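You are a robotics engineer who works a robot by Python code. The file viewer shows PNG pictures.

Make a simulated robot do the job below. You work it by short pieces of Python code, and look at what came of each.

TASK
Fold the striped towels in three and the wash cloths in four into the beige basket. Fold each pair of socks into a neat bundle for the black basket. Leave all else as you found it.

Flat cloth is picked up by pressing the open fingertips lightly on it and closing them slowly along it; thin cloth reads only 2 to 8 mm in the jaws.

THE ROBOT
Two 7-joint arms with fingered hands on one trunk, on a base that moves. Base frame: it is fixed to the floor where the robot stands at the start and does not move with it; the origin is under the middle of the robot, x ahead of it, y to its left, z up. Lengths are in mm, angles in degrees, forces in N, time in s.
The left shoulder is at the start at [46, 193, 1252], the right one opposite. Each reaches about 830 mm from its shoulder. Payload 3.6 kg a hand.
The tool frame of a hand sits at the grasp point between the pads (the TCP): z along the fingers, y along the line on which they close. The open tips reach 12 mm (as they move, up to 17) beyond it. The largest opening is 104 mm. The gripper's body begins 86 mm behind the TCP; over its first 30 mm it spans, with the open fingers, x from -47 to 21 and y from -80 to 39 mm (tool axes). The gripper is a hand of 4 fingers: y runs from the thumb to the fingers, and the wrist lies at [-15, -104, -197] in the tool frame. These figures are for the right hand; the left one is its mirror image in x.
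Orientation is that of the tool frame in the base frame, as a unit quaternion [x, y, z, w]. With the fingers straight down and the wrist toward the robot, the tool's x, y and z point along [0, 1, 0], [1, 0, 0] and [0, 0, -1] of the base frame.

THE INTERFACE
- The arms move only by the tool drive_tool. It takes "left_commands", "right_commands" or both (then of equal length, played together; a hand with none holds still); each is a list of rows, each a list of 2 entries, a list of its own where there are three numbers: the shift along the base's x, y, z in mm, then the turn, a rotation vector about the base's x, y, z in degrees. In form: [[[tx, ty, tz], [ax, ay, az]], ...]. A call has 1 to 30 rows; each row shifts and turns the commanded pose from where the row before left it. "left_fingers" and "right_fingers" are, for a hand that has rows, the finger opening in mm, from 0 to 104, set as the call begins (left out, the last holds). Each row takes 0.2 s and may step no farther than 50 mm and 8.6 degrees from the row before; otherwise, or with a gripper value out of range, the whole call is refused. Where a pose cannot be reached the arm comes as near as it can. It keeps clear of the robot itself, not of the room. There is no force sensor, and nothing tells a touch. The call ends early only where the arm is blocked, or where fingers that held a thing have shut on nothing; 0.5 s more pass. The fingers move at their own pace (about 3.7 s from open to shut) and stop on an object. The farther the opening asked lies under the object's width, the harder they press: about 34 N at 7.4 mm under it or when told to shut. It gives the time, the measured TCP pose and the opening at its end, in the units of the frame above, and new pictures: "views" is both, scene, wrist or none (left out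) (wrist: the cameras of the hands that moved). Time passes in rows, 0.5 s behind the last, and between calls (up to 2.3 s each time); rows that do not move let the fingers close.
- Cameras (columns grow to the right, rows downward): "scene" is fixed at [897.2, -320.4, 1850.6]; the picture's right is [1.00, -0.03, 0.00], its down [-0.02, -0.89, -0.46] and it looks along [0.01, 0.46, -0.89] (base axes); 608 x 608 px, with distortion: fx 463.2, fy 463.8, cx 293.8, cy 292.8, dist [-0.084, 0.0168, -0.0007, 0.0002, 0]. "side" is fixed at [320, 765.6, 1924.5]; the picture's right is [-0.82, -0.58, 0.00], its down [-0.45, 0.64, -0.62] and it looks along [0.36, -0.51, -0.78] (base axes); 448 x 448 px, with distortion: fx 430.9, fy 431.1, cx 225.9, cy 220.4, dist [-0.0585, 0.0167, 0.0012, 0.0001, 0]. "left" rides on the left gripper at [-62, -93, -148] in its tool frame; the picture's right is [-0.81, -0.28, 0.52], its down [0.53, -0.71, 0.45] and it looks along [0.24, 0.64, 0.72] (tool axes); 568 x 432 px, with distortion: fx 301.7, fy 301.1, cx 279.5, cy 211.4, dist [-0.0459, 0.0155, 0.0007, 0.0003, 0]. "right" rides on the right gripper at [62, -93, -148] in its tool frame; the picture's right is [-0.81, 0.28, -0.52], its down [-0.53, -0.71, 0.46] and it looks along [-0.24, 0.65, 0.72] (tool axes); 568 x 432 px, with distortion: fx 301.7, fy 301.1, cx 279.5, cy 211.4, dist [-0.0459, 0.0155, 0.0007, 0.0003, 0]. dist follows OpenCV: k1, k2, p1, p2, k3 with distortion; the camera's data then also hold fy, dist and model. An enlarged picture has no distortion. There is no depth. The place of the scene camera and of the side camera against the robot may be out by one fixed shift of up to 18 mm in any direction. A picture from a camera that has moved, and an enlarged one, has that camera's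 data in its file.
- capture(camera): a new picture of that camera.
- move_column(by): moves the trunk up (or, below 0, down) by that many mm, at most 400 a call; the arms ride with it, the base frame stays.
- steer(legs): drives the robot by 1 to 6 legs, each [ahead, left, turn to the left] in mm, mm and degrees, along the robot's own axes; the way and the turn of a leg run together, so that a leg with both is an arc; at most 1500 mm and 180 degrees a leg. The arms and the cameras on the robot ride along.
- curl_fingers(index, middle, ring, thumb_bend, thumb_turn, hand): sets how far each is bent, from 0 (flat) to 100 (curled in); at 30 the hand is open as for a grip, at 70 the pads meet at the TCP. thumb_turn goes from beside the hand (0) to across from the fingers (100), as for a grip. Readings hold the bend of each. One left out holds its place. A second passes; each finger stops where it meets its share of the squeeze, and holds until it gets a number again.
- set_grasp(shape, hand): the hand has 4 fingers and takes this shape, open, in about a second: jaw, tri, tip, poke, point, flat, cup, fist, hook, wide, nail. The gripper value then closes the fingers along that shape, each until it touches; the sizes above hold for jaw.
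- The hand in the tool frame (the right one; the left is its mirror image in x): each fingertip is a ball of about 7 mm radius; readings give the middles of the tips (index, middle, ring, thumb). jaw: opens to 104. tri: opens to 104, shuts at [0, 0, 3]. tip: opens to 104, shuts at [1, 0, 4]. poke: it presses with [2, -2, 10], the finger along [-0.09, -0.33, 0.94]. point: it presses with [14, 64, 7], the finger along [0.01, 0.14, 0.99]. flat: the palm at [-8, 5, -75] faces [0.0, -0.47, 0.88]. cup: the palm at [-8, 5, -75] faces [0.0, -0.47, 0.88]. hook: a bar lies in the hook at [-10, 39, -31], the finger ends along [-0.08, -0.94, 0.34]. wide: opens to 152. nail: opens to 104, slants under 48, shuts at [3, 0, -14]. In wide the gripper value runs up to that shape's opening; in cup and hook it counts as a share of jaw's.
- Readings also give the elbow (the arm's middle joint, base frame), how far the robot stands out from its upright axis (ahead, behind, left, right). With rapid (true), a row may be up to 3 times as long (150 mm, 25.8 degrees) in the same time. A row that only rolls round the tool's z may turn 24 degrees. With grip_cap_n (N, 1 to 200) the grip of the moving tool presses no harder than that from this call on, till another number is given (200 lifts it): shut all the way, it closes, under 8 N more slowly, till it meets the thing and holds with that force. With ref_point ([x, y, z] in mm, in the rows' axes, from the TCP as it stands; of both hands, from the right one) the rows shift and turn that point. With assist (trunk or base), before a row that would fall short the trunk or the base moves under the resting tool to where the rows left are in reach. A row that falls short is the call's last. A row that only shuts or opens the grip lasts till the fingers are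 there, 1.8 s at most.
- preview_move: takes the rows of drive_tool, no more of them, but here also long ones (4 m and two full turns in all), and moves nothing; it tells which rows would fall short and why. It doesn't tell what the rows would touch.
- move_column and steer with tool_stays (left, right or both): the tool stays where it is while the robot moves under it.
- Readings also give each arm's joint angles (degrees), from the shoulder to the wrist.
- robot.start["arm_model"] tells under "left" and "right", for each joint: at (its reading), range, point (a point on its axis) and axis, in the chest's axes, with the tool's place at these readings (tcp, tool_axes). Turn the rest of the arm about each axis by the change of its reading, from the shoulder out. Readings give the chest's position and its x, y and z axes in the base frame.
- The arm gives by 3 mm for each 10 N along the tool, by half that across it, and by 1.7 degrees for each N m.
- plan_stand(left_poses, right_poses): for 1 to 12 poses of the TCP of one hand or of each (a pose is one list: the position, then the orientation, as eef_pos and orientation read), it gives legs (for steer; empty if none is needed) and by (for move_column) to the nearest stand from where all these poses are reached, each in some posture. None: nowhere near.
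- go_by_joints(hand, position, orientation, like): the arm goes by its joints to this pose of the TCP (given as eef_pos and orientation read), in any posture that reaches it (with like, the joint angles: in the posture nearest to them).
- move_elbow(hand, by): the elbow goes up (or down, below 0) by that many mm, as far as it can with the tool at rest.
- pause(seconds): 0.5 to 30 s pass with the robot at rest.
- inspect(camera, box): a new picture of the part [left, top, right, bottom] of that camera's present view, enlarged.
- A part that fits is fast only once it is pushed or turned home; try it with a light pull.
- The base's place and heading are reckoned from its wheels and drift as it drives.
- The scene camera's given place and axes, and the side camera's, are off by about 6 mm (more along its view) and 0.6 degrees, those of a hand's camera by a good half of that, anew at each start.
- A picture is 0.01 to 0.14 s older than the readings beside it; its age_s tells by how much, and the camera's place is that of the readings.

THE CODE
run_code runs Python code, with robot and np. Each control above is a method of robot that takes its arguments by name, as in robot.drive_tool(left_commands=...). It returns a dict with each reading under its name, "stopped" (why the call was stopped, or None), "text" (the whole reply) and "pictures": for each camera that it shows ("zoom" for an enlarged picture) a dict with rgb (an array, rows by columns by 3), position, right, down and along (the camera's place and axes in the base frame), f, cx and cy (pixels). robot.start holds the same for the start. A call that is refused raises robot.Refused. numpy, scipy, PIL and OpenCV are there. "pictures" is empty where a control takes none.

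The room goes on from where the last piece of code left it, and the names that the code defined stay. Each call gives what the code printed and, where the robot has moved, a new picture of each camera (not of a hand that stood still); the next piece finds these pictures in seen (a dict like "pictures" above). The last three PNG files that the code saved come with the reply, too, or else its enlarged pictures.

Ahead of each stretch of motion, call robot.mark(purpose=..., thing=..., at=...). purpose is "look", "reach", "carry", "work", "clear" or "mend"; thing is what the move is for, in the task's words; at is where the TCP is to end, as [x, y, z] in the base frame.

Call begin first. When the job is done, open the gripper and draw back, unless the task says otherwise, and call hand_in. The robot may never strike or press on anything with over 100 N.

Request:
begin()

```text
The code runs in /workdir/runs/start0.
t: 0.0
left_eef_pos: [409.1, 288.6, 1001.7]
left_orientation: [0.707, 0.707, 0.001, 0.001]
left_grip_width: 103.8
left_shape: jaw
left_bend: [30.0, 30.0, 30.0, 30.0, 97.0]
left_fingertips: [[-5.8, 58.2, 3.8], [11.0, 59.4, 4.3], [27.8, 59.7, 0.0], [-0.3, -59.5, 2.1]]
left_joint angles: [24.4, 43.0, 6.7, 134.6, 39.7, -96.2, 24.9]
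left_elbow: [94.0, 408.0, 1029.0]
right_eef_pos: [341.9, -97.8, 921.0]
right_orientation: [0.707, 0.707, 0.0, 0.0]
right_grip_width: 103.8
right_shape: jaw
right_bend: [30.0, 30.0, 30.0, 30.0, 97.0]
right_fingertips: [[5.7, 58.6, 2.4], [-10.5, 58.7, 4.2], [-28.2, 58.7, -0.4], [0.3, -58.4, 1.7]]
right_joint angles: [15.1, 12.1, -27.1, 143.0, -9.4, -101.0, 26.3]
right_elbow: [49.0, -245.0, 943.0]
trunk travel left (down, up): [-477.0, 59.0]
robot x, y, heading: [-0.6, 1.6, 0.3]
stands out: [480.0, 260.0, 480.0, 310.0]
chest position: [26.9, -0.0, 1258.3]
chest axes: [[0.9435, 0.0, -0.3312], [0.0, 1.0, 0.0], [0.3312, 0.0, 0.9435]]
at 0 s; pictures: scene, right, left, side
```

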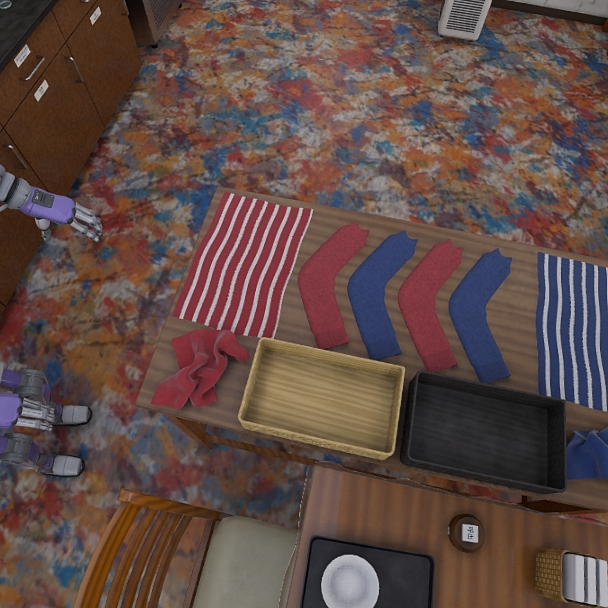

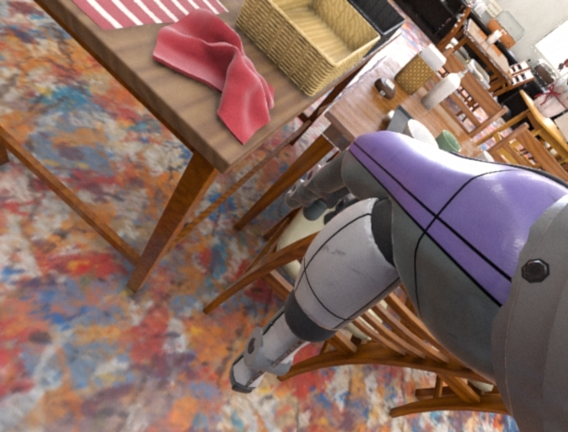

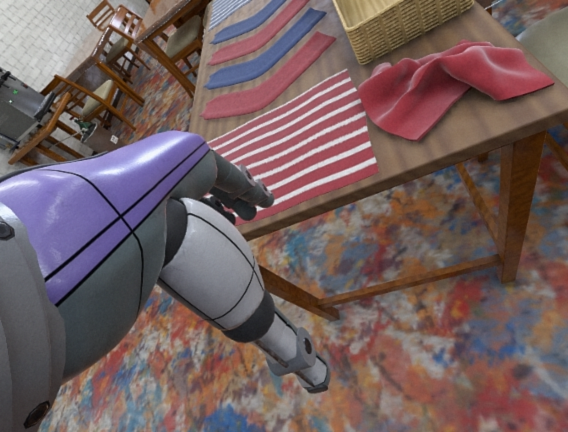

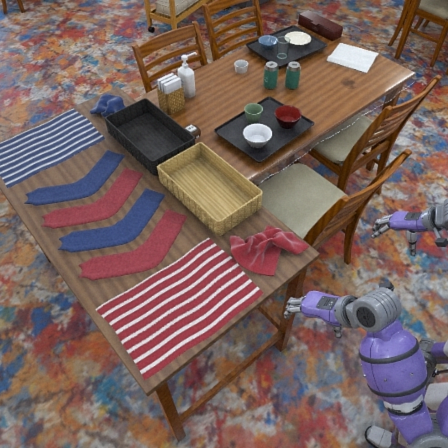

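```python
import json, os
s=robot.start
for k,v in s.items():
    if k!='pictures': print(k, v if k!='text' else '')
for k,p in s['pictures'].items():
    print(k,{a:(b if a!='rgb' else b.shape) for a,b in p.items()})
print([m for m in dir(robot) if not m.startswith('_')])
r=robot.inspect(camera='scene',box=[130,170,370,430])
r2=robot.inspect(camera='scene',box=[368,210,608,510])
r3=robot.inspect(camera='side',box=[0,70,330,400])
print(r['pictures']['zoom']['rgb'].shape, {a:b for a,b in r['pictures']['zoom'].items() if a!='rgb'})
```

```text
stopped None
text 
t 0.0
left_eef_pos [409.1, 288.6, 1001.7]
left_orientation [0.707, 0.707, 0.001, 0.001]
left_grip_width 103.8
left_shape jaw
left_bend [30.0, 30.0, 30.0, 30.0, 97.0]
left_fingertips [[-5.8, 58.2, 3.8], [11.0, 59.4, 4.3], [27.8, 59.7, 0.0], [-0.3, -59.5, 2.1]]
left_joint angles [24.4, 43.0, 6.7, 134.6, 39.7, -96.2, 24.9]
left_elbow [94.0, 408.0, 1029.0]
right_eef_pos [341.9, -97.8, 921.0]
right_orientation [0.707, 0.707, 0.0, 0.0]
right_grip_width 103.8
right_shape jaw
right_bend [30.0, 30.0, 30.0, 30.0, 97.0]
right_fingertips [[5.7, 58.6, 2.4], [-10.5, 58.7, 4.2], [-28.2, 58.7, -0.4], [0.3, -58.4, 1.7]]
right_joint angles [15.1, 12.1, -27.1, 143.0, -9.4, -101.0, 26.3]
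right_elbow [49.0, -245.0, 943.0]
trunk travel left (down, up) [-477.0, 59.0]
robot x, y, heading [-0.6, 1.6, 0.3]
stands out [480.0, 260.0, 480.0, 310.0]
chest position [26.9, -0.0, 1258.3]
chest axes [[0.9435, 0.0, -0.3312], [0.0, 1.0, 0.0], [0.3312, 0.0, 0.9435]]
arm_model {'left': {'at': [24.38, 43.03, 6.66, 134.58, 39.73, -96.2, 24.88], 'range': [[-66.0, 170.0], [-23.0, 147.0], [-147.0, 147.0], [2.0, 144.0], [-164.0, 164.0], [-115.0, 115.0], [-172.0, 172.0]], 'point': [[20.0, 124.6, 0.0], [20.0, 192.6, 0.0], [48.2, 256.5, -62.3], [139.6, 408.0, -193.7], [201.4, 385.3, -122.9], [281.6, 303.4, 35.9], [327.4, 303.4, 5.4]], 'axis': [[0.0, -1.0, 0.0], [0.9108, 0.0, 0.4128], [-0.3018, -0.6824, 0.6658], [0.3855, -0.7261, -0.5694], [-0.4093, 0.4185, -0.8108], [-0.2321, -0.9071, -0.3511], [-0.833, -0.0009, 0.5533]], 'slides': [False, False, False, False, False, False, False], 'tcp': [445.6, 288.6, -115.5], 'tool_axes': [[-0.0007, 1.0, 0.0006], [0.9432, 0.0005, 0.3323], [0.3323, 0.0008, -0.9432]]}, 'right': {'at': [15.1, 12.07, -27.13, 142.99, -9.44, -100.98, 26.29], 'range': [[-66.0, 170.0], [-23.0, 147.0], [-147.0, 147.0], [2.0, 144.0], [-164.0, 164.0], [-115.0, 115.0], [-172.0, 172.0]], 'point': [[20.0, -124.6, 0.0], [20.0, -192.6, 0.0], [43.8, -212.2, -88.4], [125.3, -244.9, -290.5], [180.6, -198.0, -226.6], [245.0, -112.7, -62.5], [290.8, -112.7, -92.9]], 'axis': [[0.0, -1.0, 0.0], [-0.9655, 0.0, -0.2605], [0.2548, -0.2092, -0.9441], [0.3918, -0.8703, 0.2985], [0.3288, 0.4355, 0.838], [0.2456, -0.8962, 0.3694], [0.8326, -0.0001, -0.5539]], 'slides': [False, False, False, False, False, False, False], 'tcp': [408.9, -97.8, -213.9], 'tool_axes': [[-0.0002, 1.0, -0.0006], [0.9434, 0.0004, 0.3316], [0.3316, -0.0005, -0.9434]]}}
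scene {'position': array([ 897.2, -320.4, 1850.6]), 'right': array([ 0.9996, -0.0274,  0.    ]), 'down': array([-0.0243, -0.888 , -0.4592]), 'along': array([ 0.0126,  0.459 , -0.8883]), 'f': 463.2, 'cx': 293.8, 'cy': 292.8, 'fy': 463.8, 'dist': array([-0.084 ,  0.0168, -0.0007,  0.0002,  0.    ]), 'model': 'radial', 'age_s': 0.044, 'rgb': (608, 608, 3)}
right {'position': array([ 250.2,  -35.5, 1069.4]), 'right': array([ 0.2748, -0.8101,  0.5178]), 'down': array([-0.713 , -0.533 , -0.4555]), 'along': array([ 0.6451, -0.244 , -0.724 ]), 'f': 301.7, 'cx': 279.5, 'cy': 211.4, 'fy': 301.1, 'dist': array([-0.0459,  0.0155,  0.0007,  0.0003,  0.    ]), 'model': 'radial', 'age_s': 0.036, 'rgb': (432, 568, 3)}
left {'position': array([ 315.9,  226.5, 1149.4]), 'right': array([-0.2743, -0.8099, -0.5185]), 'down': array([-0.7126,  0.5332, -0.4559]), 'along': array([ 0.6457,  0.2444, -0.7235]), 'f': 301.7, 'cx': 279.5, 'cy': 211.4, 'fy': 301.1, 'dist': array([-0.0459,  0.0155,  0.0007,  0.0003,  0.    ]), 'model': 'radial', 'age_s': 0.014, 'rgb': (432, 568, 3)}
side {'position': array([ 320. ,  765.6, 1924.5]), 'right': array([-0.8175, -0.576 ,  0.    ]), 'down': array([-0.4498,  0.6384, -0.6246]), 'along': array([ 0.3598, -0.5106, -0.7809]), 'f': 430.9, 'cx': 225.9, 'cy': 220.4, 'fy': 431.1, 'dist': array([-0.0585,  0.0167,  0.0012,  0.0001,  0.    ]), 'model': 'radial', 'age_s': 0.028, 'rgb': (448, 448, 3)}
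['Refused', 'start']
(608, 608, 3) {'position': array([ 897.2, -320.4, 1850.6]), 'right': array([ 0.9996, -0.0274,  0.    ]), 'down': array([-0.0243, -0.888 , -0.4592]), 'along': array([ 0.0126,  0.459 , -0.8883]), 'f': 1065.6, 'cx': 407.3, 'cy': 286.5, 'age_s': 0.044}
at 0 s; pictures: 002_zoom.png, 003_zoom.png, 004_zoom.png
```

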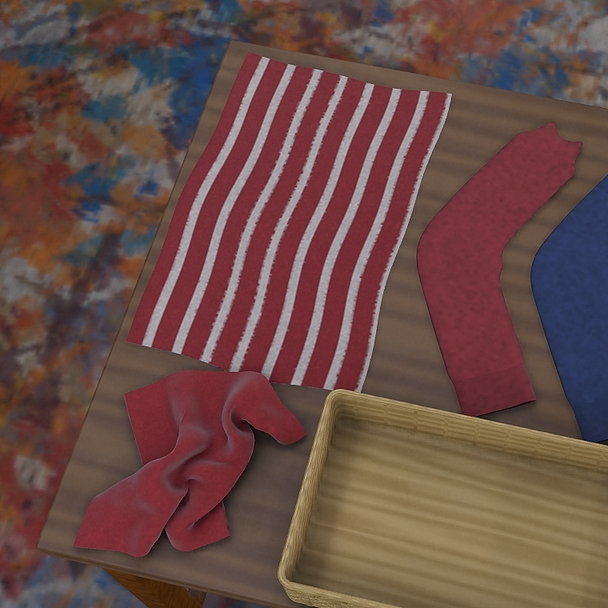

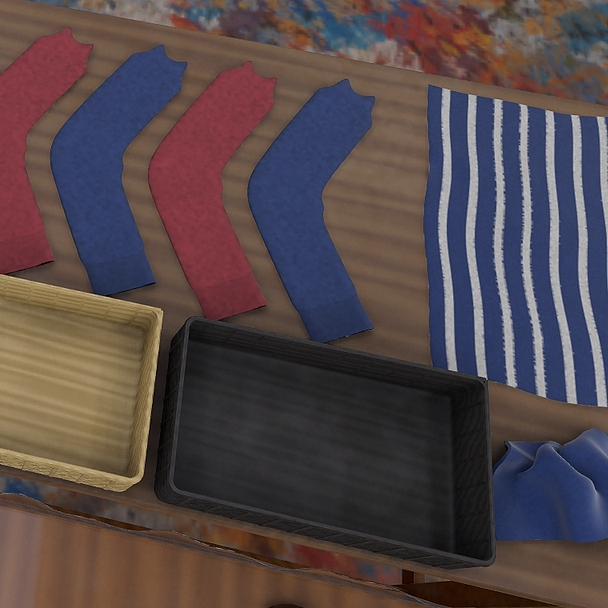

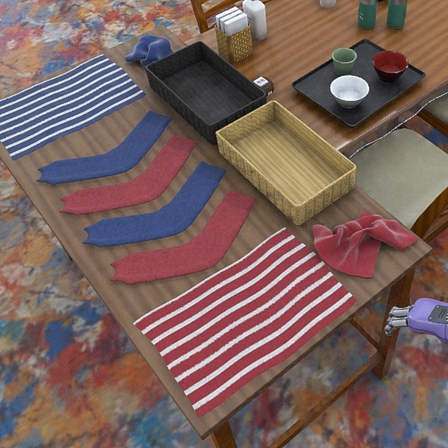

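```python
import cv2
from PIL import Image, ImageDraw
from scipy.spatial.transform import Rotation as Rot
np.set_printoptions(precision=1,suppress=True,linewidth=160)
def KD(p):
    K=np.array([[p['f'],0,p['cx']],[0,p.get('fy',p['f']),p['cy']],[0,0,1.]])
    d=np.array(p.get('dist',np.zeros(5)),float)
    return K,d
def Rm(p): return np.array([p['right'],p['down'],p['along']])
def ray(p,uv):
    K,d=KD(p)
    n=cv2.undistortPointsIter(np.array([[uv]],float),K,d,None,None,(3,50,1e-9))[0,0]
    v=Rm(p).T@np.array([n[0],n[1],1.]); return np.array(p['position'],float),v/np.linalg.norm(v)
def onz(p,uv,z):
    o,v=ray(p,uv); return o+v*(z-o[2])/v[2]
def proj(p,P):
    P=np.asarray(P,float).reshape(-1,3); K,d=KD(p)
    c=(P-p['position'])@Rm(p).T
    x=c[:,0]/c[:,2];y=c[:,1]/c[:,2]; r2=x*x+y*y
    k=1+d[0]*r2+d[1]*r2*r2+d[4]*r2**3
    xd=x*k+2*d[2]*x*y+d[3]*(r2+2*x*x); yd=y*k+d[2]*(r2+2*y*y)+2*d[3]*x*y
    uv=np.stack([K[0,0]*xd+K[0,2],K[1,1]*yd+K[1,2]],1)
    uv[(c[:,2]<=1)|(r2>2.5)]=-1e4
    return uv
def tri(obs):
    A=np.zeros((3,3));b=np.zeros(3);rs=[]
    for p,uv in obs:
        o,v=ray(p,uv);M=np.eye(3)-np.outer(v,v);A+=M;b+=M@o;rs.append((o,M))
    X=np.linalg.solve(A,b); return X,[round(float(np.linalg.norm(M@(X-o))),1) for o,M in rs]
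zs=r['pictures']['zoom'];zs2=r2['pictures']['zoom'];zd=r3['pictures']['zoom']
print('table corner near', tri([(zs,(38,548)),(zd,(432,249))]))
print('table corner far', tri([(zs,(231,41)),(zd,(203,437))]))
print('towel c1', tri([(zs,(247,54)),(zd,(198,417))]))
print('towel c2', tri([(zs,(451,94)),(zd,(134,322))]))
print('towel c3', tri([(zs,(127,341)),(zd,(356,301))]))
print('towel c4', tri([(zs,(361,392)),(zd,(286,227))]))
print('sock cuff', tri([(zs,(536,400)),(zd,(230,190))]))
print('blue sock cuff', tri([(zs2,(373,329)),(zd,(151,111))]))
print('blue towel', tri([(zs2,(429,85)),(zd,(14,159))]))
```

```text
table corner near (array([526.8, -50.4, 767.2]), [2.8, 2.8])
table corner far (array([689.4, 604. , 764.7]), [4.3, 4.3])
towel c1 (array([716.4, 579.7, 771.3]), [0.8, 0.8])
towel c2 (array([973.8, 506.7, 772.2]), [1.2, 1.2])
towel c3 (array([599.1, 177.9, 770.7]), [0.2, 0.2])
towel c4 (array([855.2, 106. , 775.7]), [4.3, 4.3])
sock cuff (array([1045.3,   92.7,  775.6]), [2.1, 2.1])
blue sock cuff (array([1432.7,   -8.1,  775.4]), [1.1, 1.1])
blue towel (array([1603.7,  347. ,  772.1]), [0.0, 0.0])
at 0 s; pictures: none, as the robot has not moved
```

```python
def ortho(p,x0,x1,y0,y1,z=770,sc=1.0,F=None,grid=100,name=None):
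    # F: (origin xy, angle) frame; picture right = +u, up = +v
    us=np.arange(x0,x1,1/sc); vs=np.arange(y1,y0,-1/sc)
    U,V=np.meshgrid(us,vs)
    if F is None: X,Y=U,V
    else:
        o,a=F; c,s_=np.cos(np.radians(a)),np.sin(np.radians(a))
        X=o[0]+c*U-s_*V; Y=o[1]+s_*U+c*V
    uv=proj(p,np.stack([X.ravel(),Y.ravel(),np.full(X.size,z)],1)).astype(np.float32)
    im=cv2.remap(np.ascontiguousarray(p['rgb']),uv[:,0].reshape(X.shape),uv[:,1].reshape(X.shape),cv2.INTER_CUBIC)
    if grid:
        ov=im.copy()
        for g in range(int(np.ceil(x0/grid))*grid,int(x1),grid):
            cv2.line(ov,(int((g-x0)*sc),0),(int((g-x0)*sc),im.shape[0]),(255,255,0),1)
        for g in range(int(np.ceil(y0/grid))*grid,int(y1),grid):
            cv2.line(ov,(0,int((y1-g)*sc)),(im.shape[1],int((y1-g)*sc)),(255,255,0),1)
        im=cv2.addWeighted(im,0.7,ov,0.3,0)
        for g in range(int(np.ceil(x0/grid))*grid,int(x1),grid):
            cv2.putText(im,str(g),(int((g-x0)*sc)+2,12),cv2.FONT_HERSHEY_SIMPLEX,0.4,(255,255,255),1,cv2.LINE_AA)
        for g in range(int(np.ceil(y0/grid))*grid,int(y1),grid):
            cv2.putText(im,str(g),(2,int((y1-g)*sc)-2),cv2.FONT_HERSHEY_SIMPLEX,0.4,(255,255,255),1,cv2.LINE_AA)
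    if name: Image.fromarray(im).save(name)
    return im
sc0=s['pictures']['scene'];sd0=s['pictures']['side']
ortho(sc0,300,2100,-600,800,sc=0.7,name='o1.png');ortho(sd0,300,2100,-600,800,sc=0.7,name='o2.png');
```

```text
at 0 s; pictures: o1.png, o2.png
```

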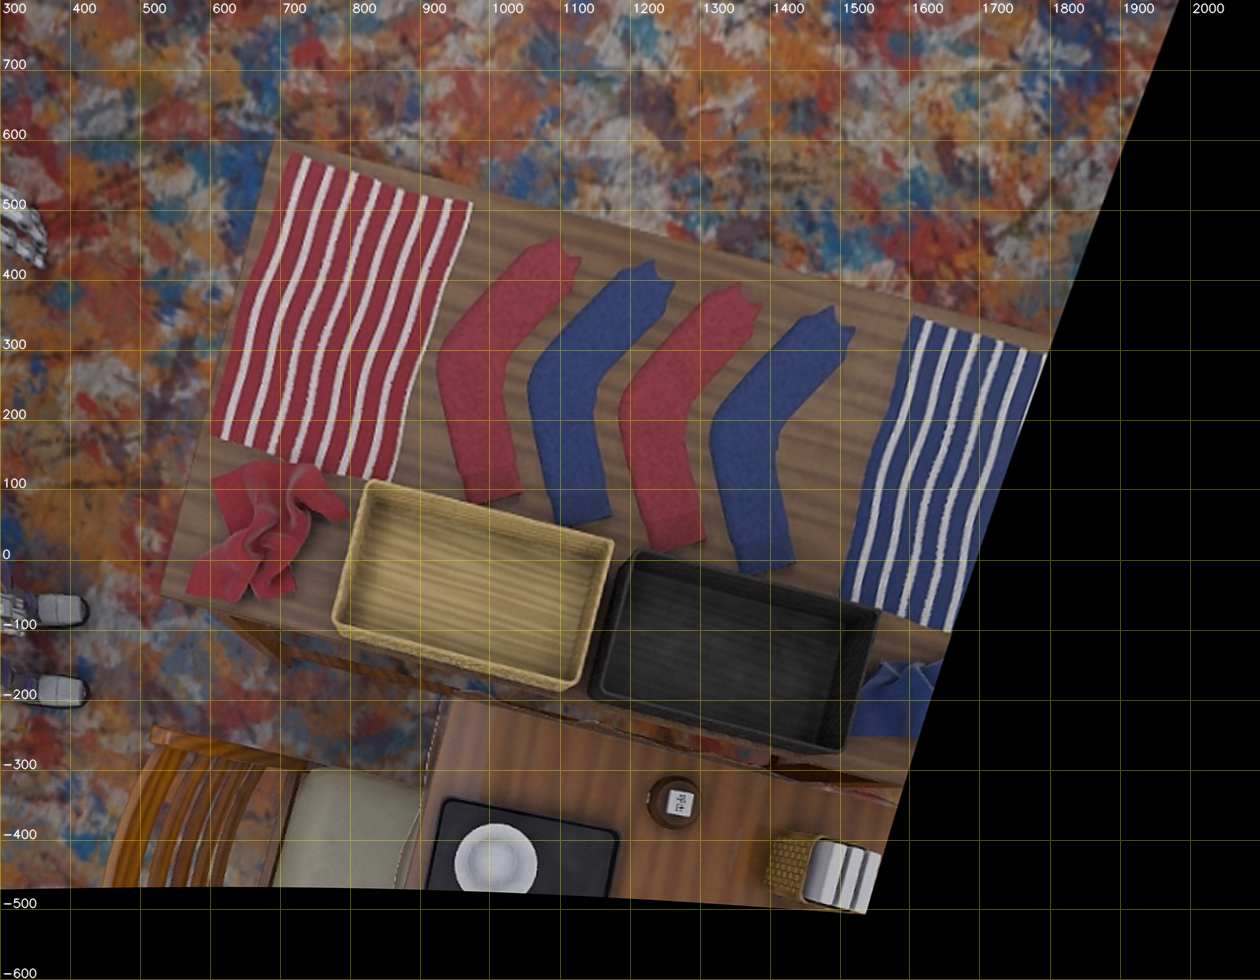

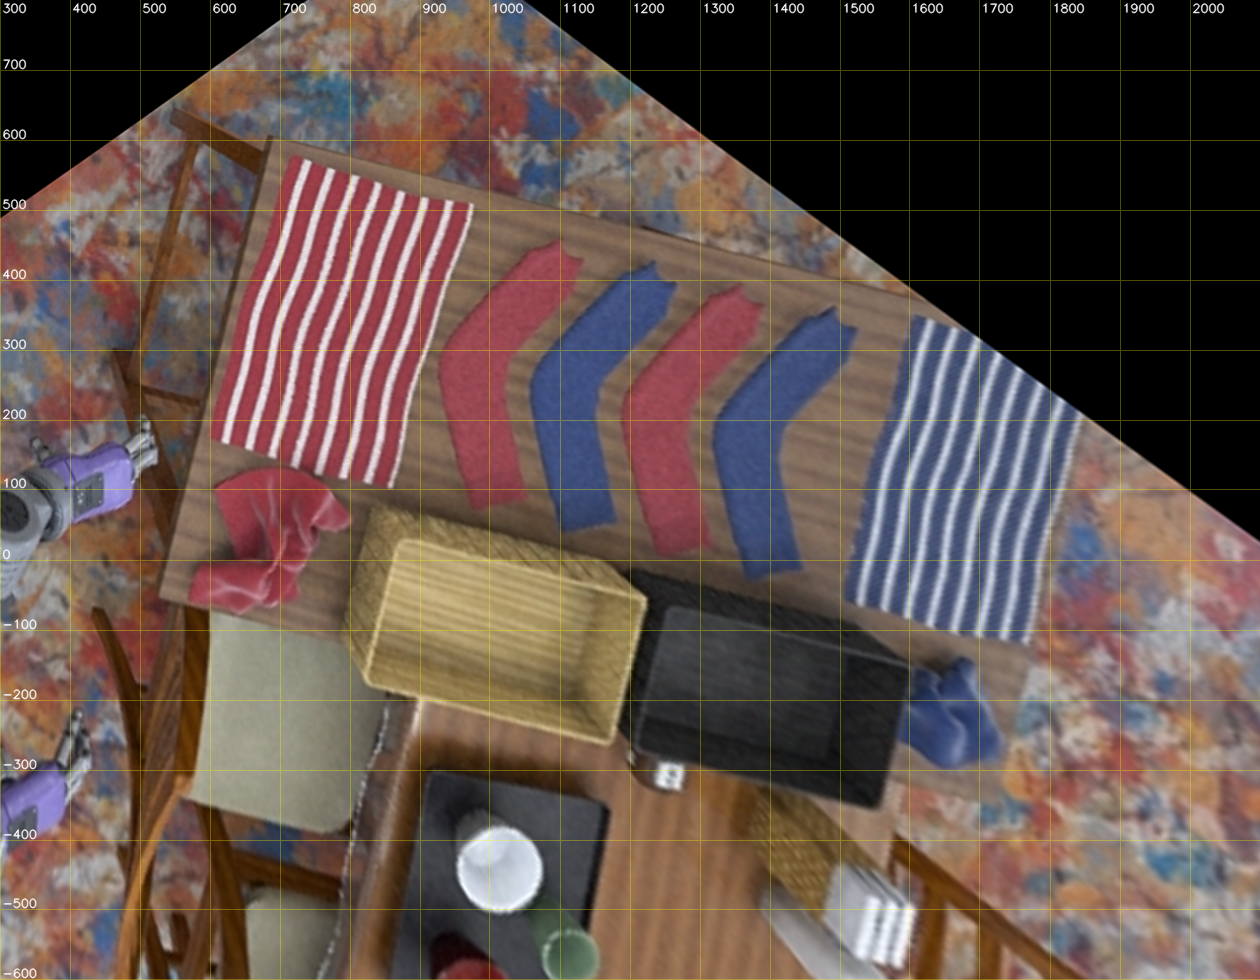

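```python
A=onz(zs,(231,41),768);B=onz(sc0,(600,258.5),768);C=onz(zs,(38,548),768)
B2=onz(zs2,(560,100),768)
print(A,B,B2,C,np.degrees(np.arctan2(*(B2-A)[1::-1])),np.degrees(np.arctan2(*(C-A)[1::-1])),np.linalg.norm(C-A))
TA=166.0
eu=np.array([np.cos(np.radians(TA)),np.sin(np.radians(TA)),0]);ev=np.array([-eu[1],eu[0],0])
O=np.array([689,603,0.])-1300*eu
F=(O[:2],TA)
def W(u,v,z): return O+u*eu+v*ev+np.array([0,0,z])
def toW(P): d=np.asarray(P,float)-O; return np.array([d@eu,d@ev,d[2]])
ortho(sc0,-50,1400,-100,800,sc=0.9,F=F,name='o1.png');ortho(sd0,-50,1400,-100,800,sc=0.9,F=F,name='o2.png');
a=robot.inspect(camera='side',box=[70,75,150,155])['pictures']['zoom']
b=robot.inspect(camera='scene',box=[140,310,260,430])['pictures']['zoom']
c=robot.inspect(camera='left',box=[340,0,568,200])['pictures']['zoom']
d=robot.inspect(camera='right',box=[120,0,320,170])['pictures']['zoom']
def sheet(ps,name,h=600):
    ims=[cv2.resize(p['rgb'] if isinstance(p,dict) else p,None,fx=h/(p['rgb'] if isinstance(p,dict) else p).shape[0],fy=h/(p['rgb'] if isinstance(p,dict) else p).shape[0],interpolation=cv2.INTER_CUBIC) for p in ps]
    Image.fromarray(np.hstack([i[:h] for i in ims])).save(name)
sheet([a,b,c,d],'z.png',h=450)
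```

```text
[693.6 603.9 768. ] [1784.9  324.2  768. ] [1785.3  319.5  768. ] [529.7 -49.4 768. ] -14.606035020732337 -104.08026426918111 673.5688553756739
at 0 s; pictures: o1.png, o2.png
```

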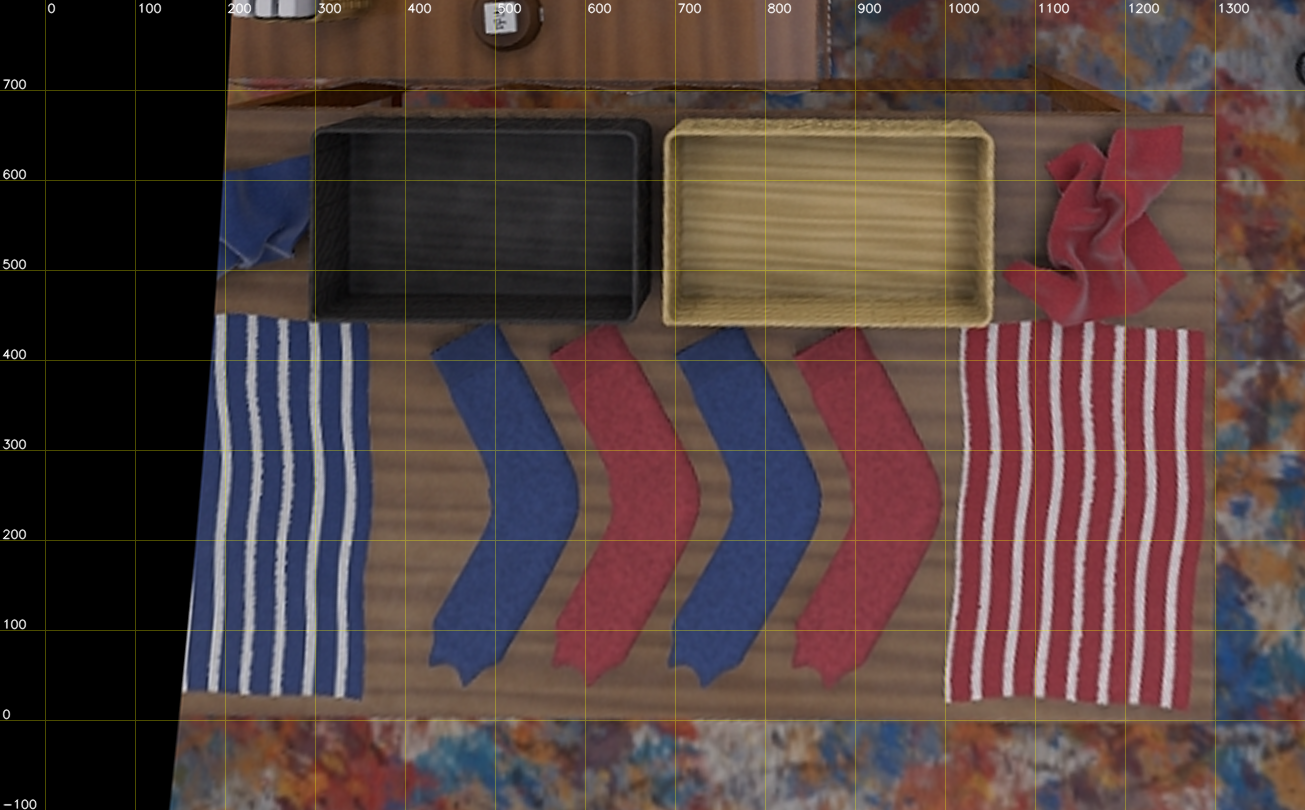

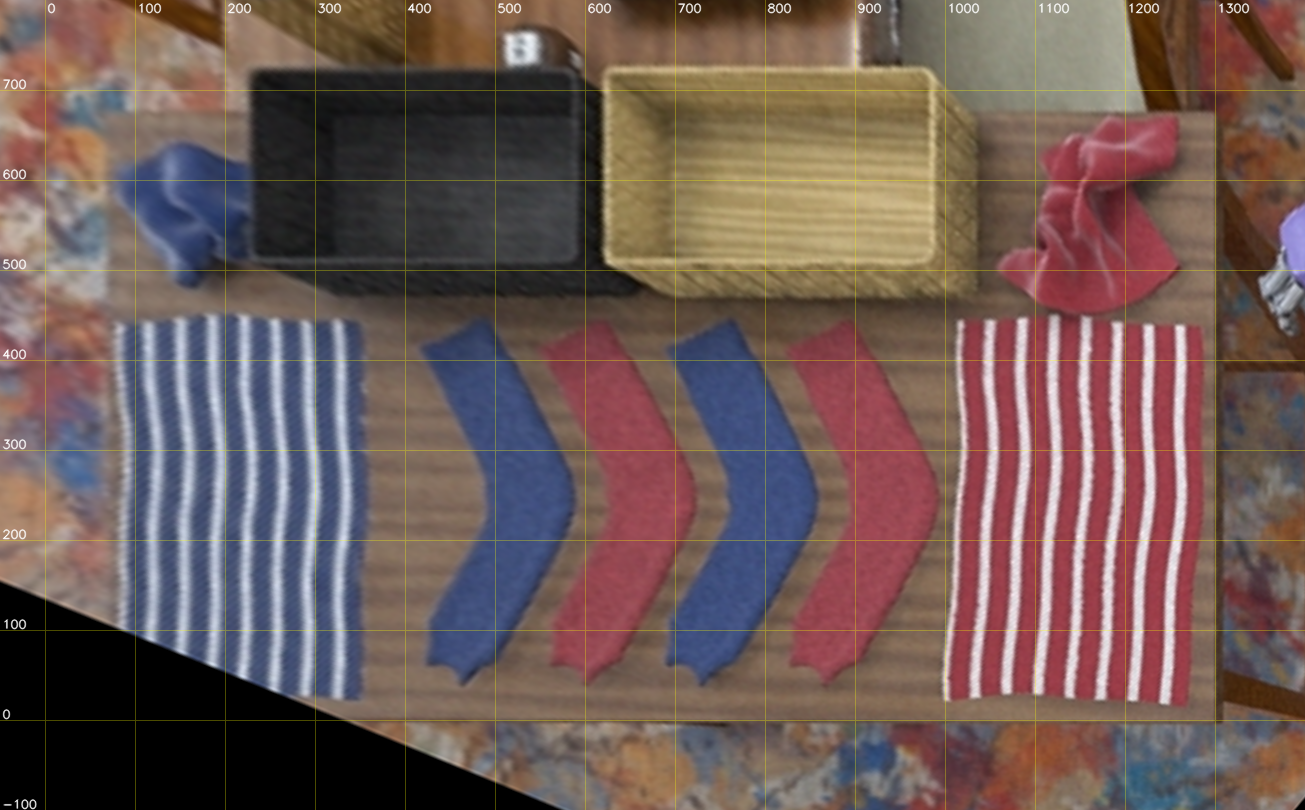

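View /workdir/runs/start0/z.png

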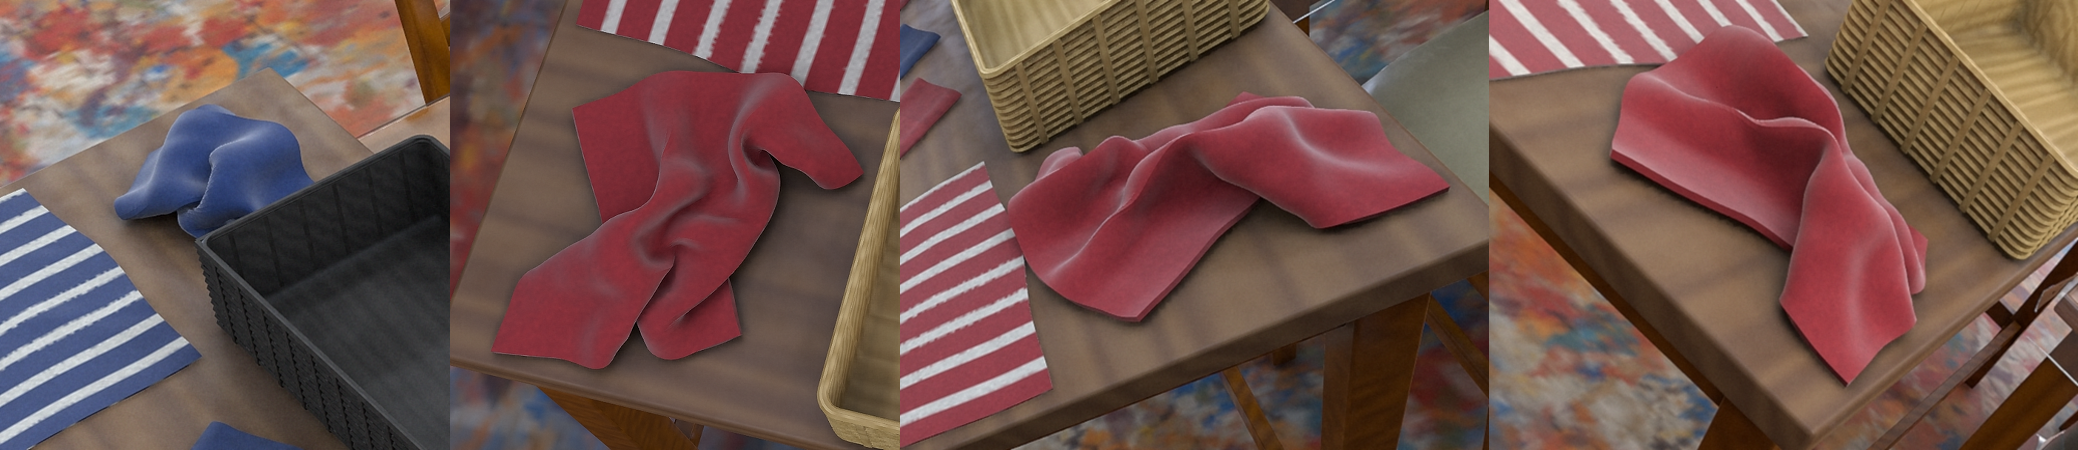

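```python
np.set_printoptions(precision=1,suppress=True,linewidth=160)
for n,uv in [('cab',(140,68)),('cab2',(90,160)),('cab3',(0,315)),('purif',(440,35)),('toe1',(92,414)),('toe2',(85,466))]:
    P=onz(sc0,uv,0 if 'toe' not in n else 30);print(n,P,toW(P))
print('robot',toW([0,0,0]))
for n,a_,b_ in [('beige NR',(zs,(333,391)),(zd,(296,207))),('beige FR',(zs,(280,580)),(zd,(355,166))),('beige NL',(zs2,(162,310)),(zd,(217,134))),('beige FL',(zs2,(141,481)),(zd,(275,100))),('black NL',(zs2,(487,379)),(zd,(146,68))),('black NR',(zs2,(188,318)),(zd,(209,127)))]:
    X,e=tri([a_,b_]);print(n,toW(X),e)
# hand-camera check of the fixed cameras' shift
L0=s['pictures']['left'];R0=s['pictures']['right']
for n,o1,o2 in [('tablecorner',[(L0,(566,100)),(R0,(221,167))],[(zs,(38,548)),(zd,(432,249))]),
   ('cloth corner',[(L0,(553,83)),(R0,(243,143))],[(zs,(75,546)),(zd,(417,238))]),
   ('towel c3',[(L0,(379,172)),(R0,(104,31))],[(zs,(127,341)),(zd,(356,301))]),
   ('towel c4',[(L0,(347,69)),(R0,(228,12))],[(zs,(361,392)),(zd,(286,227))])]:
    print(n,tri(o1),tri(o2))
ortho(sc0,-300,2300,-1300,900,z=0,sc=0.4,F=F,grid=200,name='o1.png');
a=robot.inspect(camera='side',box=[270,230,448,448])['pictures']['zoom']
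sheet([a],'z.png')
```

```text
cab [   8.2 2235.7   -0. ] [ 2355.5 -1419.5    -0. ]
cab2 [-159.1 1474.8    0. ] [2333.9 -640.7    0. ]
cab3 [-412.3  558.5    0. ] [2357.8  309.6    0. ]
purif [1941.8 2523.7    0. ] [  549.1 -2166.7     0. ]
toe1 [106.3 100.5  30. ] [1743.8  628.5   30. ]
toe2 [109.3 -98.3  30. ] [1692.8  820.7   30. ]
robot [1822.7  751.8    0. ]
beige NR [1033.5  470.   845.7] [0.8, 0.8]
beige FR [1034.2  664.6  853.2] [0.5, 0.5]
beige NL [700.4 470.5 843.7] [1.4, 1.4]
beige FL [703.7 667.8 852.6] [1.6, 1.6]
black NL [333.  472.2 844.5] [0.7, 0.7]
black NR [667.2 471.2 843.5] [1.8, 1.8]
tablecorner (array([542.8, -41.3, 764.1]), [9.0, 9.0]) (array([526.8, -50.4, 767.2]), [2.8, 2.8])
cloth corner (array([571.4, -45.2, 784.9]), [1.0, 1.0]) (array([568.8, -51.5, 778.1]), [1.4, 1.4])
towel c3 (array([604.8, 184.3, 778.3]), [0.7, 0.7]) (array([599.1, 177.9, 770.7]), [0.2, 0.2])
towel c4 (array([864.1, 111.2, 780.9]), [0.4, 0.4]) (array([855.2, 106. , 775.7]), [4.3, 4.3])
at 0 s; pictures: o1.png, z.png
```

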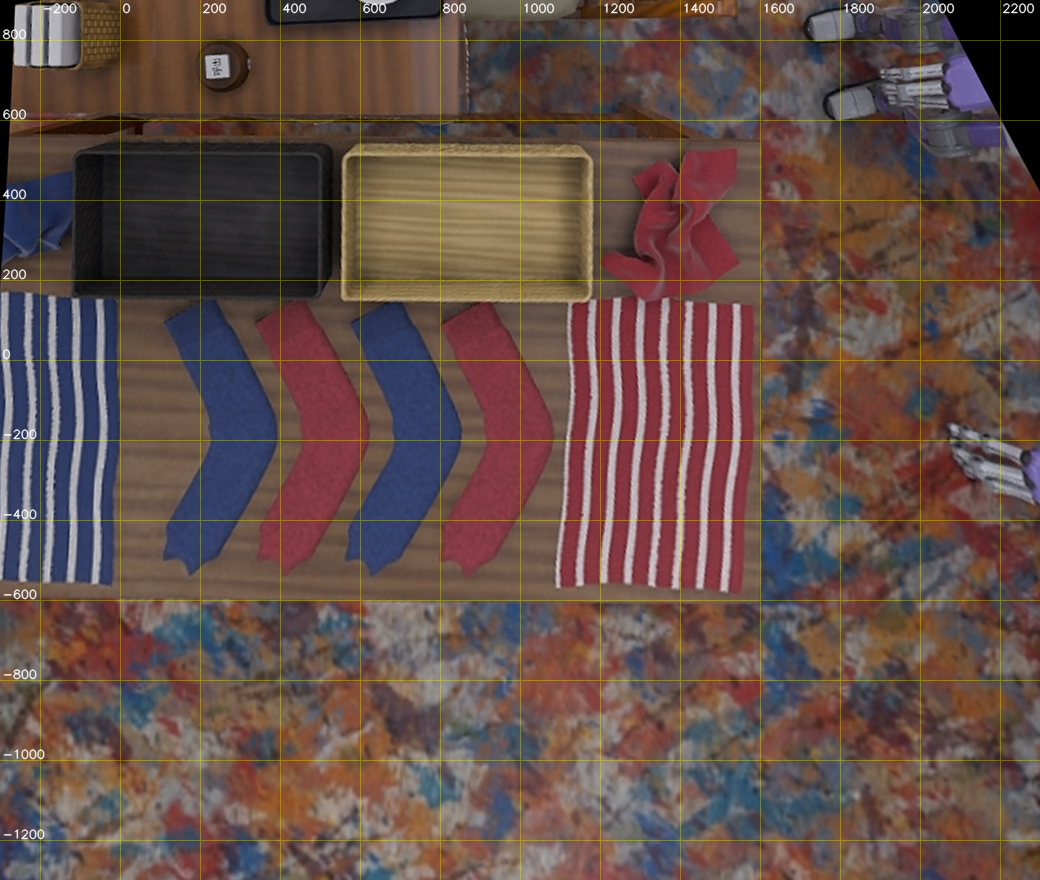

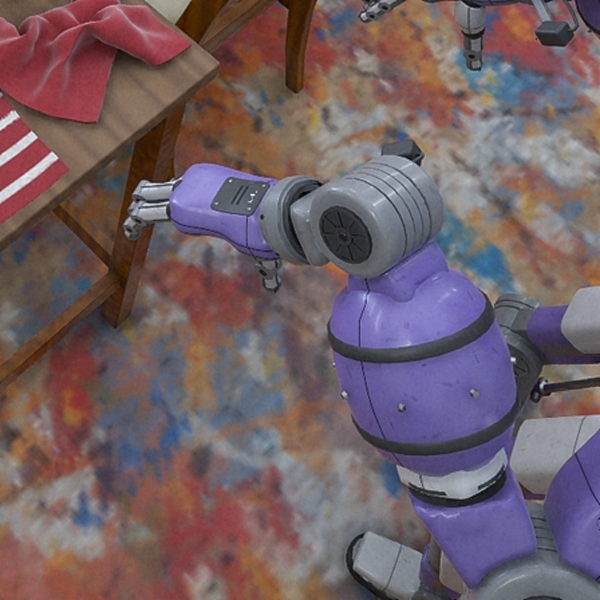

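```python
for X in (600,650,700,750,800,850):
    pv=robot.preview_move(right_commands=[[[X-341.9,-30,790-921],[0,0,0]]])
    print(X,pv['text'])
print(pv.keys())
q0=[0.707,0.707,0,0]
for X in (700,780,850):
    ps=robot.plan_stand(left_poses=[[260,110,790]+q0,[X,110,790]+q0],right_poses=[[260,-110,790]+q0,[X,-110,790]+q0])
    print(X,ps['text'])
```

```text
600 every row is in reach
right fingertips at the last pose, as now bent (base frame): [[658.0, -122.0, 787.0], [659.0, -139.0, 786.0], [659.0, -156.0, 790.0], [541.0, -128.0, 788.0]]
650 every row is in reach
right fingertips at the last pose, as now bent (base frame): [[708.0, -122.0, 787.0], [709.0, -139.0, 786.0], [709.0, -156.0, 790.0], [591.0, -128.0, 788.0]]
700 right hand would fall short: row 1 (row 1: the arm is stretched; short by 9.0 mm and 0.0 degrees; the last pose is in reach with the trunk moved by -100.0 mm; with assist the robot looks for a place from which the rows are in reach)
right fingertips at the last pose, as now bent (base frame): [[758.0, -122.0, 787.0], [759.0, -139.0, 786.0], [759.0, -156.0, 790.0], [641.0, -128.0, 788.0]]
750 right hand would fall short: row 1 (row 1: the arm is stretched; short by 56.0 mm and 0.0 degrees; the last pose is in reach with the trunk moved by -100.0 mm; with assist the robot looks for a place from which the rows are in reach)
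right fingertips at the last pose, as now bent (base frame): [[808.0, -122.0, 787.0], [809.0, -139.0, 786.0], [809.0, -156.0, 790.0], [691.0, -128.0, 788.0]]
800 right hand would fall short: row 1 (row 1: the arm is stretched; short by 102.0 mm and 0.0 degrees; the last pose is in reach with the trunk moved by -250.0 mm; with assist the robot looks for a place from which the rows are in reach)
right fingertips at the last pose, as now bent (base frame): [[858.0, -122.0, 787.0], [859.0, -139.0, 786.0], [859.0, -156.0, 790.0], [741.0, -128.0, 788.0]]
850 right hand would fall short: row 1 (row 1: the arm is stretched; short by 150.0 mm and 0.0 degrees; no clear posture reaches the last pose from here; it does with the base 100.0 mm ahead and 0.0 to the left and the trunk moved by -300.0; with assist the robot looks for a place from which the rows are in reach)
right fingertips at the last pose, as now bent (base frame): [[908.0, -122.0, 787.0], [909.0, -139.0, 786.0], [909.0, -156.0, 790.0], [791.0, -128.0, 788.0]]
dict_keys(['stopped', 'text', 'right hand would fall short', 'right fingertips at the last pose, as now bent (base frame)', 'pictures'])
700 legs: [[300.0, -300.0, 0.0]]
by: -200.0
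780 legs: [[300.0, -300.0, 0.0]]
by: -200.0
850 legs: [[375.0, 300.0, 0.0]]
by: -200.0
at 0 s; pictures: scene, side
```

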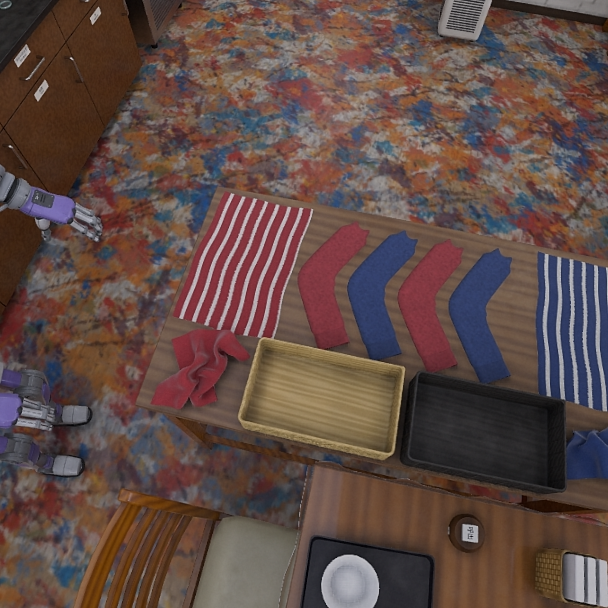

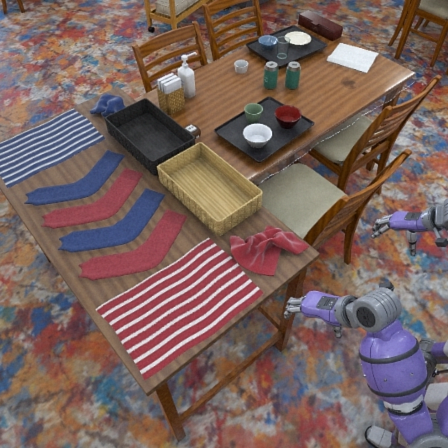

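```python
def ori(yaw=0,pitch=0,roll=0,head=0):
    # yaw about vertical (to the left), pitch>0: fingers swing toward the finger side(+y), roll>0: fingers swing to the left
    R0_=np.array([[0,1,0],[1,0,0],[0,0,-1.]]).T
    return Rot.from_euler('z',head+yaw,degrees=True)*Rot.from_euler('y',-pitch,degrees=True)*Rot.from_euler('x',roll,degrees=True)*Rot.from_matrix(R0_)
def pv1(hand,P,R,st=s):
    d=np.array(P)-st[hand+'_eef_pos']; rv=np.degrees((R*Rot.from_quat(st[hand+'_orientation']).inv()).as_rotvec())
    t=robot.preview_move(**{hand+'_commands':[[d.tolist(),rv.tolist()]]})['text'].split('\n')[0]
    return t
for X in (220,260,300,340):
    print(X,pv1('right',[X,-110,790],ori()))
for X in (700,750,800):
    print(X,'p30',pv1('right',[X,-110,790],ori(pitch=30)))
for X,yw in ((300,90),(500,90),(600,90),(300,45),(650,45),(500,-45),(500,-90)):
    print(X,'yaw',yw,pv1('right',[X,-110,790],ori(yaw=yw)))
```

```text
220 every row is in reach
260 every row is in reach
300 every row is in reach
340 every row is in reach
700 p30 every row is in reach
750 p30 right hand would fall short: row 1 (row 1: the arm is stretched; short by 22.0 mm and 2.0 degrees; the last pose is in reach with the trunk moved by -100.0 mm; with assist the robot looks for a place from which the rows are in reach)
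800 p30 right hand would fall short: row 1 (row 1: the arm is stretched; short by 67.0 mm and 4.0 degrees; the last pose is in reach with the trunk moved by -200.0 mm; with assist the robot looks for a place from which the rows are in reach)
300 yaw 90 every row is in reach
500 yaw 90 every row is in reach
600 yaw 90 right hand would fall short: row 1 (row 1: the arm is stretched; short by 17.0 mm and 5.0 degrees; the last pose is in reach with the trunk moved by -150.0 mm; with assist the robot looks for a place from which the rows are in reach)
300 yaw 45 every row is in reach
650 yaw 45 every row is in reach
500 yaw -45 every row is in reach
500 yaw -90 every row is in reach
at 0 s; pictures: scene, side
```

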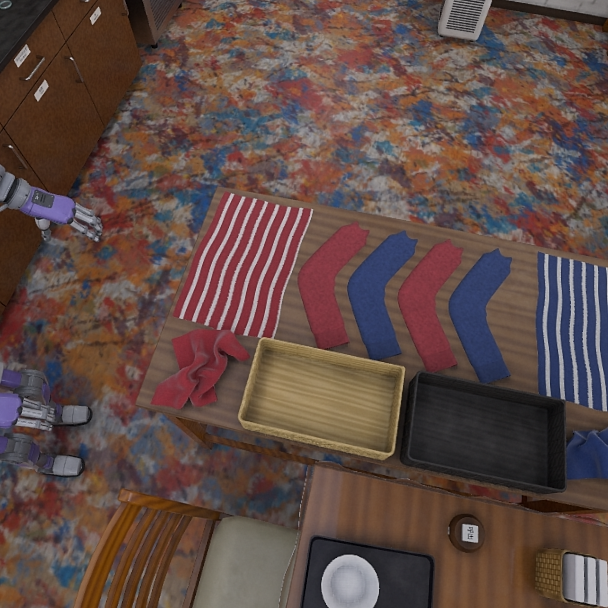

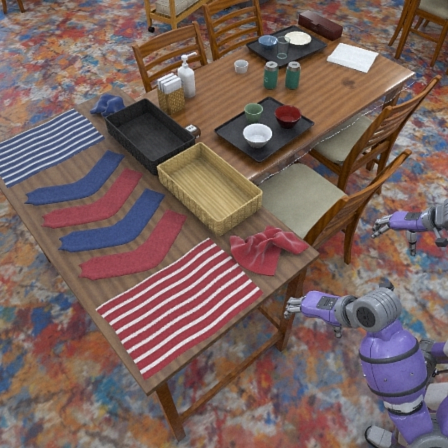

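```python
a=robot.inspect(camera='left',box=[180,130,568,400])['pictures']['zoom']
b=robot.inspect(camera='right',box=[0,60,360,330])['pictures']['zoom']
c=robot.inspect(camera='scene',box=[0,330,160,500])['pictures']['zoom']
```

```text
at 0 s; pictures: 035_zoom.png, 036_zoom.png, 037_zoom.png
```

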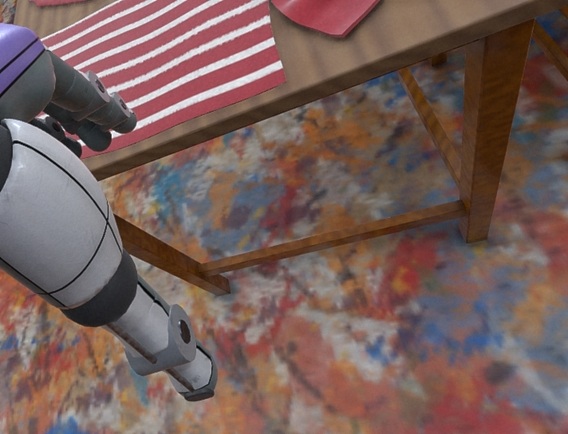

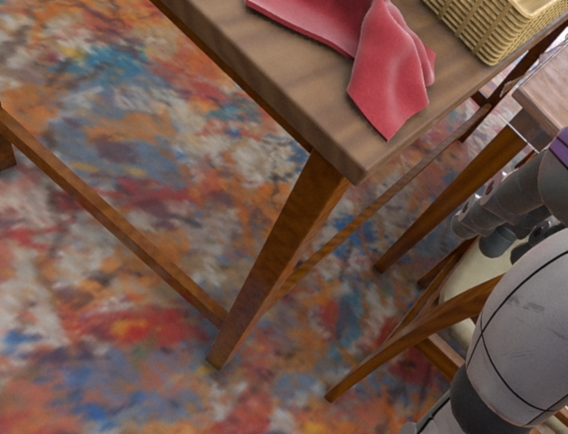

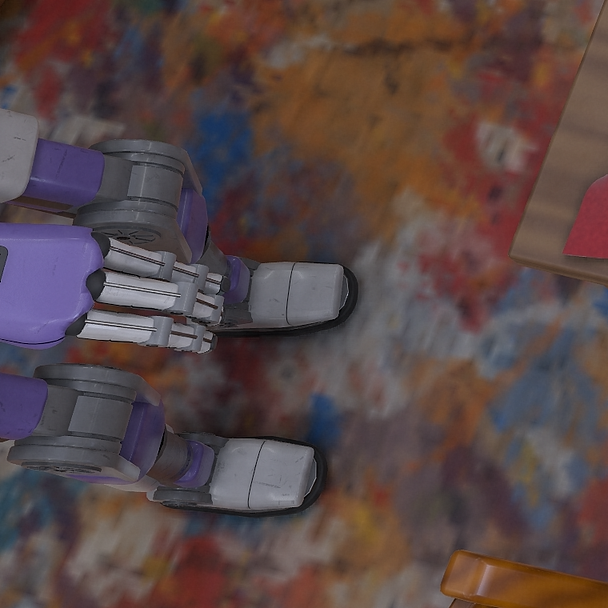

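```python
import time
st=dict(s)
def upd(r):
    global st
    st={**st,**{k:v for k,v in r.items() if k!='pictures'}}
    if r.get('stopped'): print('STOPPED:',r['stopped'])
    return r
t0=time.time()
robot.mark(purpose='reach',thing='red striped towel',at=W(1245,410,800).tolist())
r=upd(robot.steer(legs=[[-40,520,-33]]))
print(r['text'],time.time()-t0)
```

```text
t: 5.4
left_eef_pos: [603.1, 521.7, 1001.6]
left_orientation: [0.875, 0.485, 0.0, 0.001]
left_grip_width: 103.8
left_shape: jaw
left_bend: [30.0, 30.0, 30.0, 30.0, 97.0]
left_fingertips: [[-5.8, 58.2, 3.8], [11.0, 59.4, 4.3], [27.8, 59.7, 0.0], [-0.3, -59.5, 2.1]]
left_joint angles: [24.4, 43.0, 6.7, 134.6, 39.7, -96.2, 24.9]
left_elbow: [400.0, 790.0, 1029.0]
right_eef_pos: [341.1, 229.9, 921.0]
right_orientation: [0.875, 0.485, 0.0, 0.0]
right_grip_width: 103.8
right_shape: jaw
right_bend: [30.0, 30.0, 30.0, 30.0, 97.0]
right_fingertips: [[5.7, 58.6, 2.4], [-10.5, 58.7, 4.2], [-28.2, 58.7, -0.4], [0.3, -58.4, 1.7]]
right_joint angles: [15.1, 12.1, -27.1, 143.0, -9.4, -101.0, 26.3]
right_elbow: [15.0, 260.0, 943.0]
trunk travel left (down, up): [-477.0, 59.0]
robot x, y, heading: [97.8, 492.6, -31.8]
stands out: [480.0, 260.0, 480.0, 310.0]
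chest position: [126.0, 480.0, 1258.3]
chest axes: [[0.7998, -0.5007, -0.3312], [0.5305, 0.8477, -0.0003], [0.2809, -0.1755, 0.9436]] 4.986395835876465
at 5 s; pictures: scene, right, left, side
```

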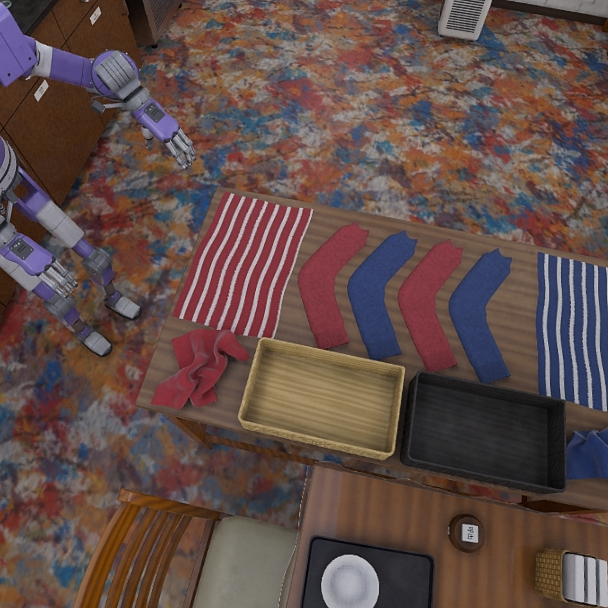

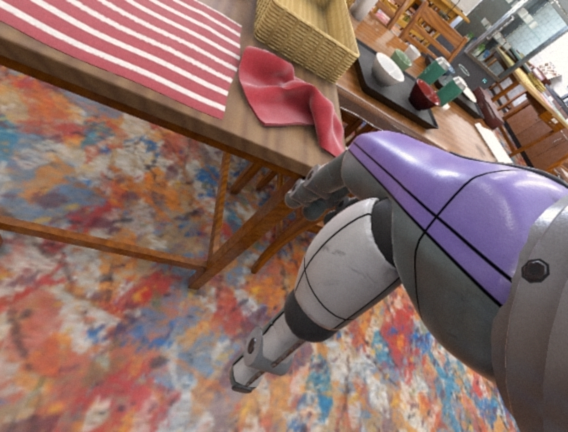

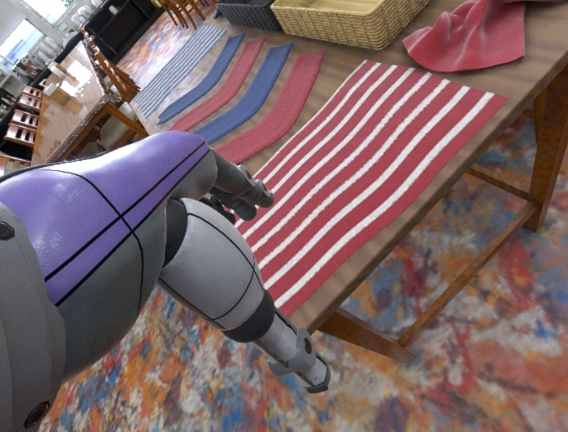

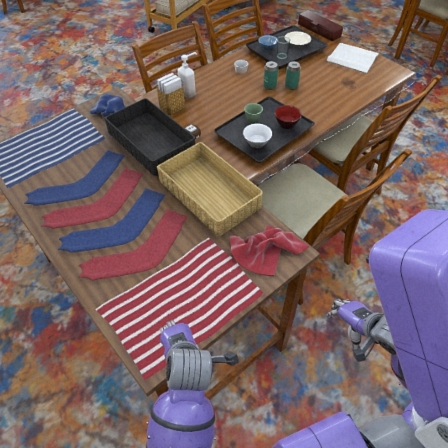

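```python
def twist(p0,p1):
    d=np.array(p1[:2])-np.array(p0[:2]); h=np.radians(p0[2]); c,s_=np.cos(h),np.sin(h)
    b=np.array([c*d[0]+s_*d[1],-s_*d[0]+c*d[1]]); th=np.radians((p1[2]-p0[2]+180)%360-180)
    if abs(th)<1e-4: return [float(b[0]),float(b[1]),0.]
    V=np.array([[np.sin(th),-(1-np.cos(th))],[1-np.cos(th),np.sin(th)]])/th
    v=np.linalg.solve(V,b); return [float(v[0]),float(v[1]),float(np.degrees(th))]
HEAD=-104.0
p0=st['robot x, y, heading'];p1=list(W(1130,-420,0)[:2])+[HEAD];p2=list(W(1110,-260,0)[:2])+[HEAD]
l1=twist(p0,p1);l2=twist(p1,p2);print(l1,l2)
p=np.array(p0,float);m=1e9
for i in range(100):
    h=np.radians(p[2]);p+=np.array([np.cos(h)*l1[0]-np.sin(h)*l1[1],np.sin(h)*l1[0]+np.cos(h)*l1[1],l1[2]])/100
    m=min(m,np.hypot(p[0]-695,p[1]-610))
print('corner clearance',m)
assert m>320
r=upd(robot.steer(legs=[[l1[0]*1.02,l1[1]*1.02,l1[2]*1.02],l2]))
print(st['robot x, y, heading'],toW(st['robot x, y, heading'][:2]+[0]),toW(st['left_eef_pos']),toW(st['right_eef_pos']))
```

```text
[-127.31533495047134, 1041.6859676775468, -72.2] [159.9999999999999, 19.99999999999991, 0.0]
corner clearance 343.275190689196
[939.9, 806.0, -102.6] [1105.7 -257.7    0. ] [ 804.4  142.5 1001.5] [1192.4   85.1  920.8]
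at 16 s; pictures: scene, right, left, side
```

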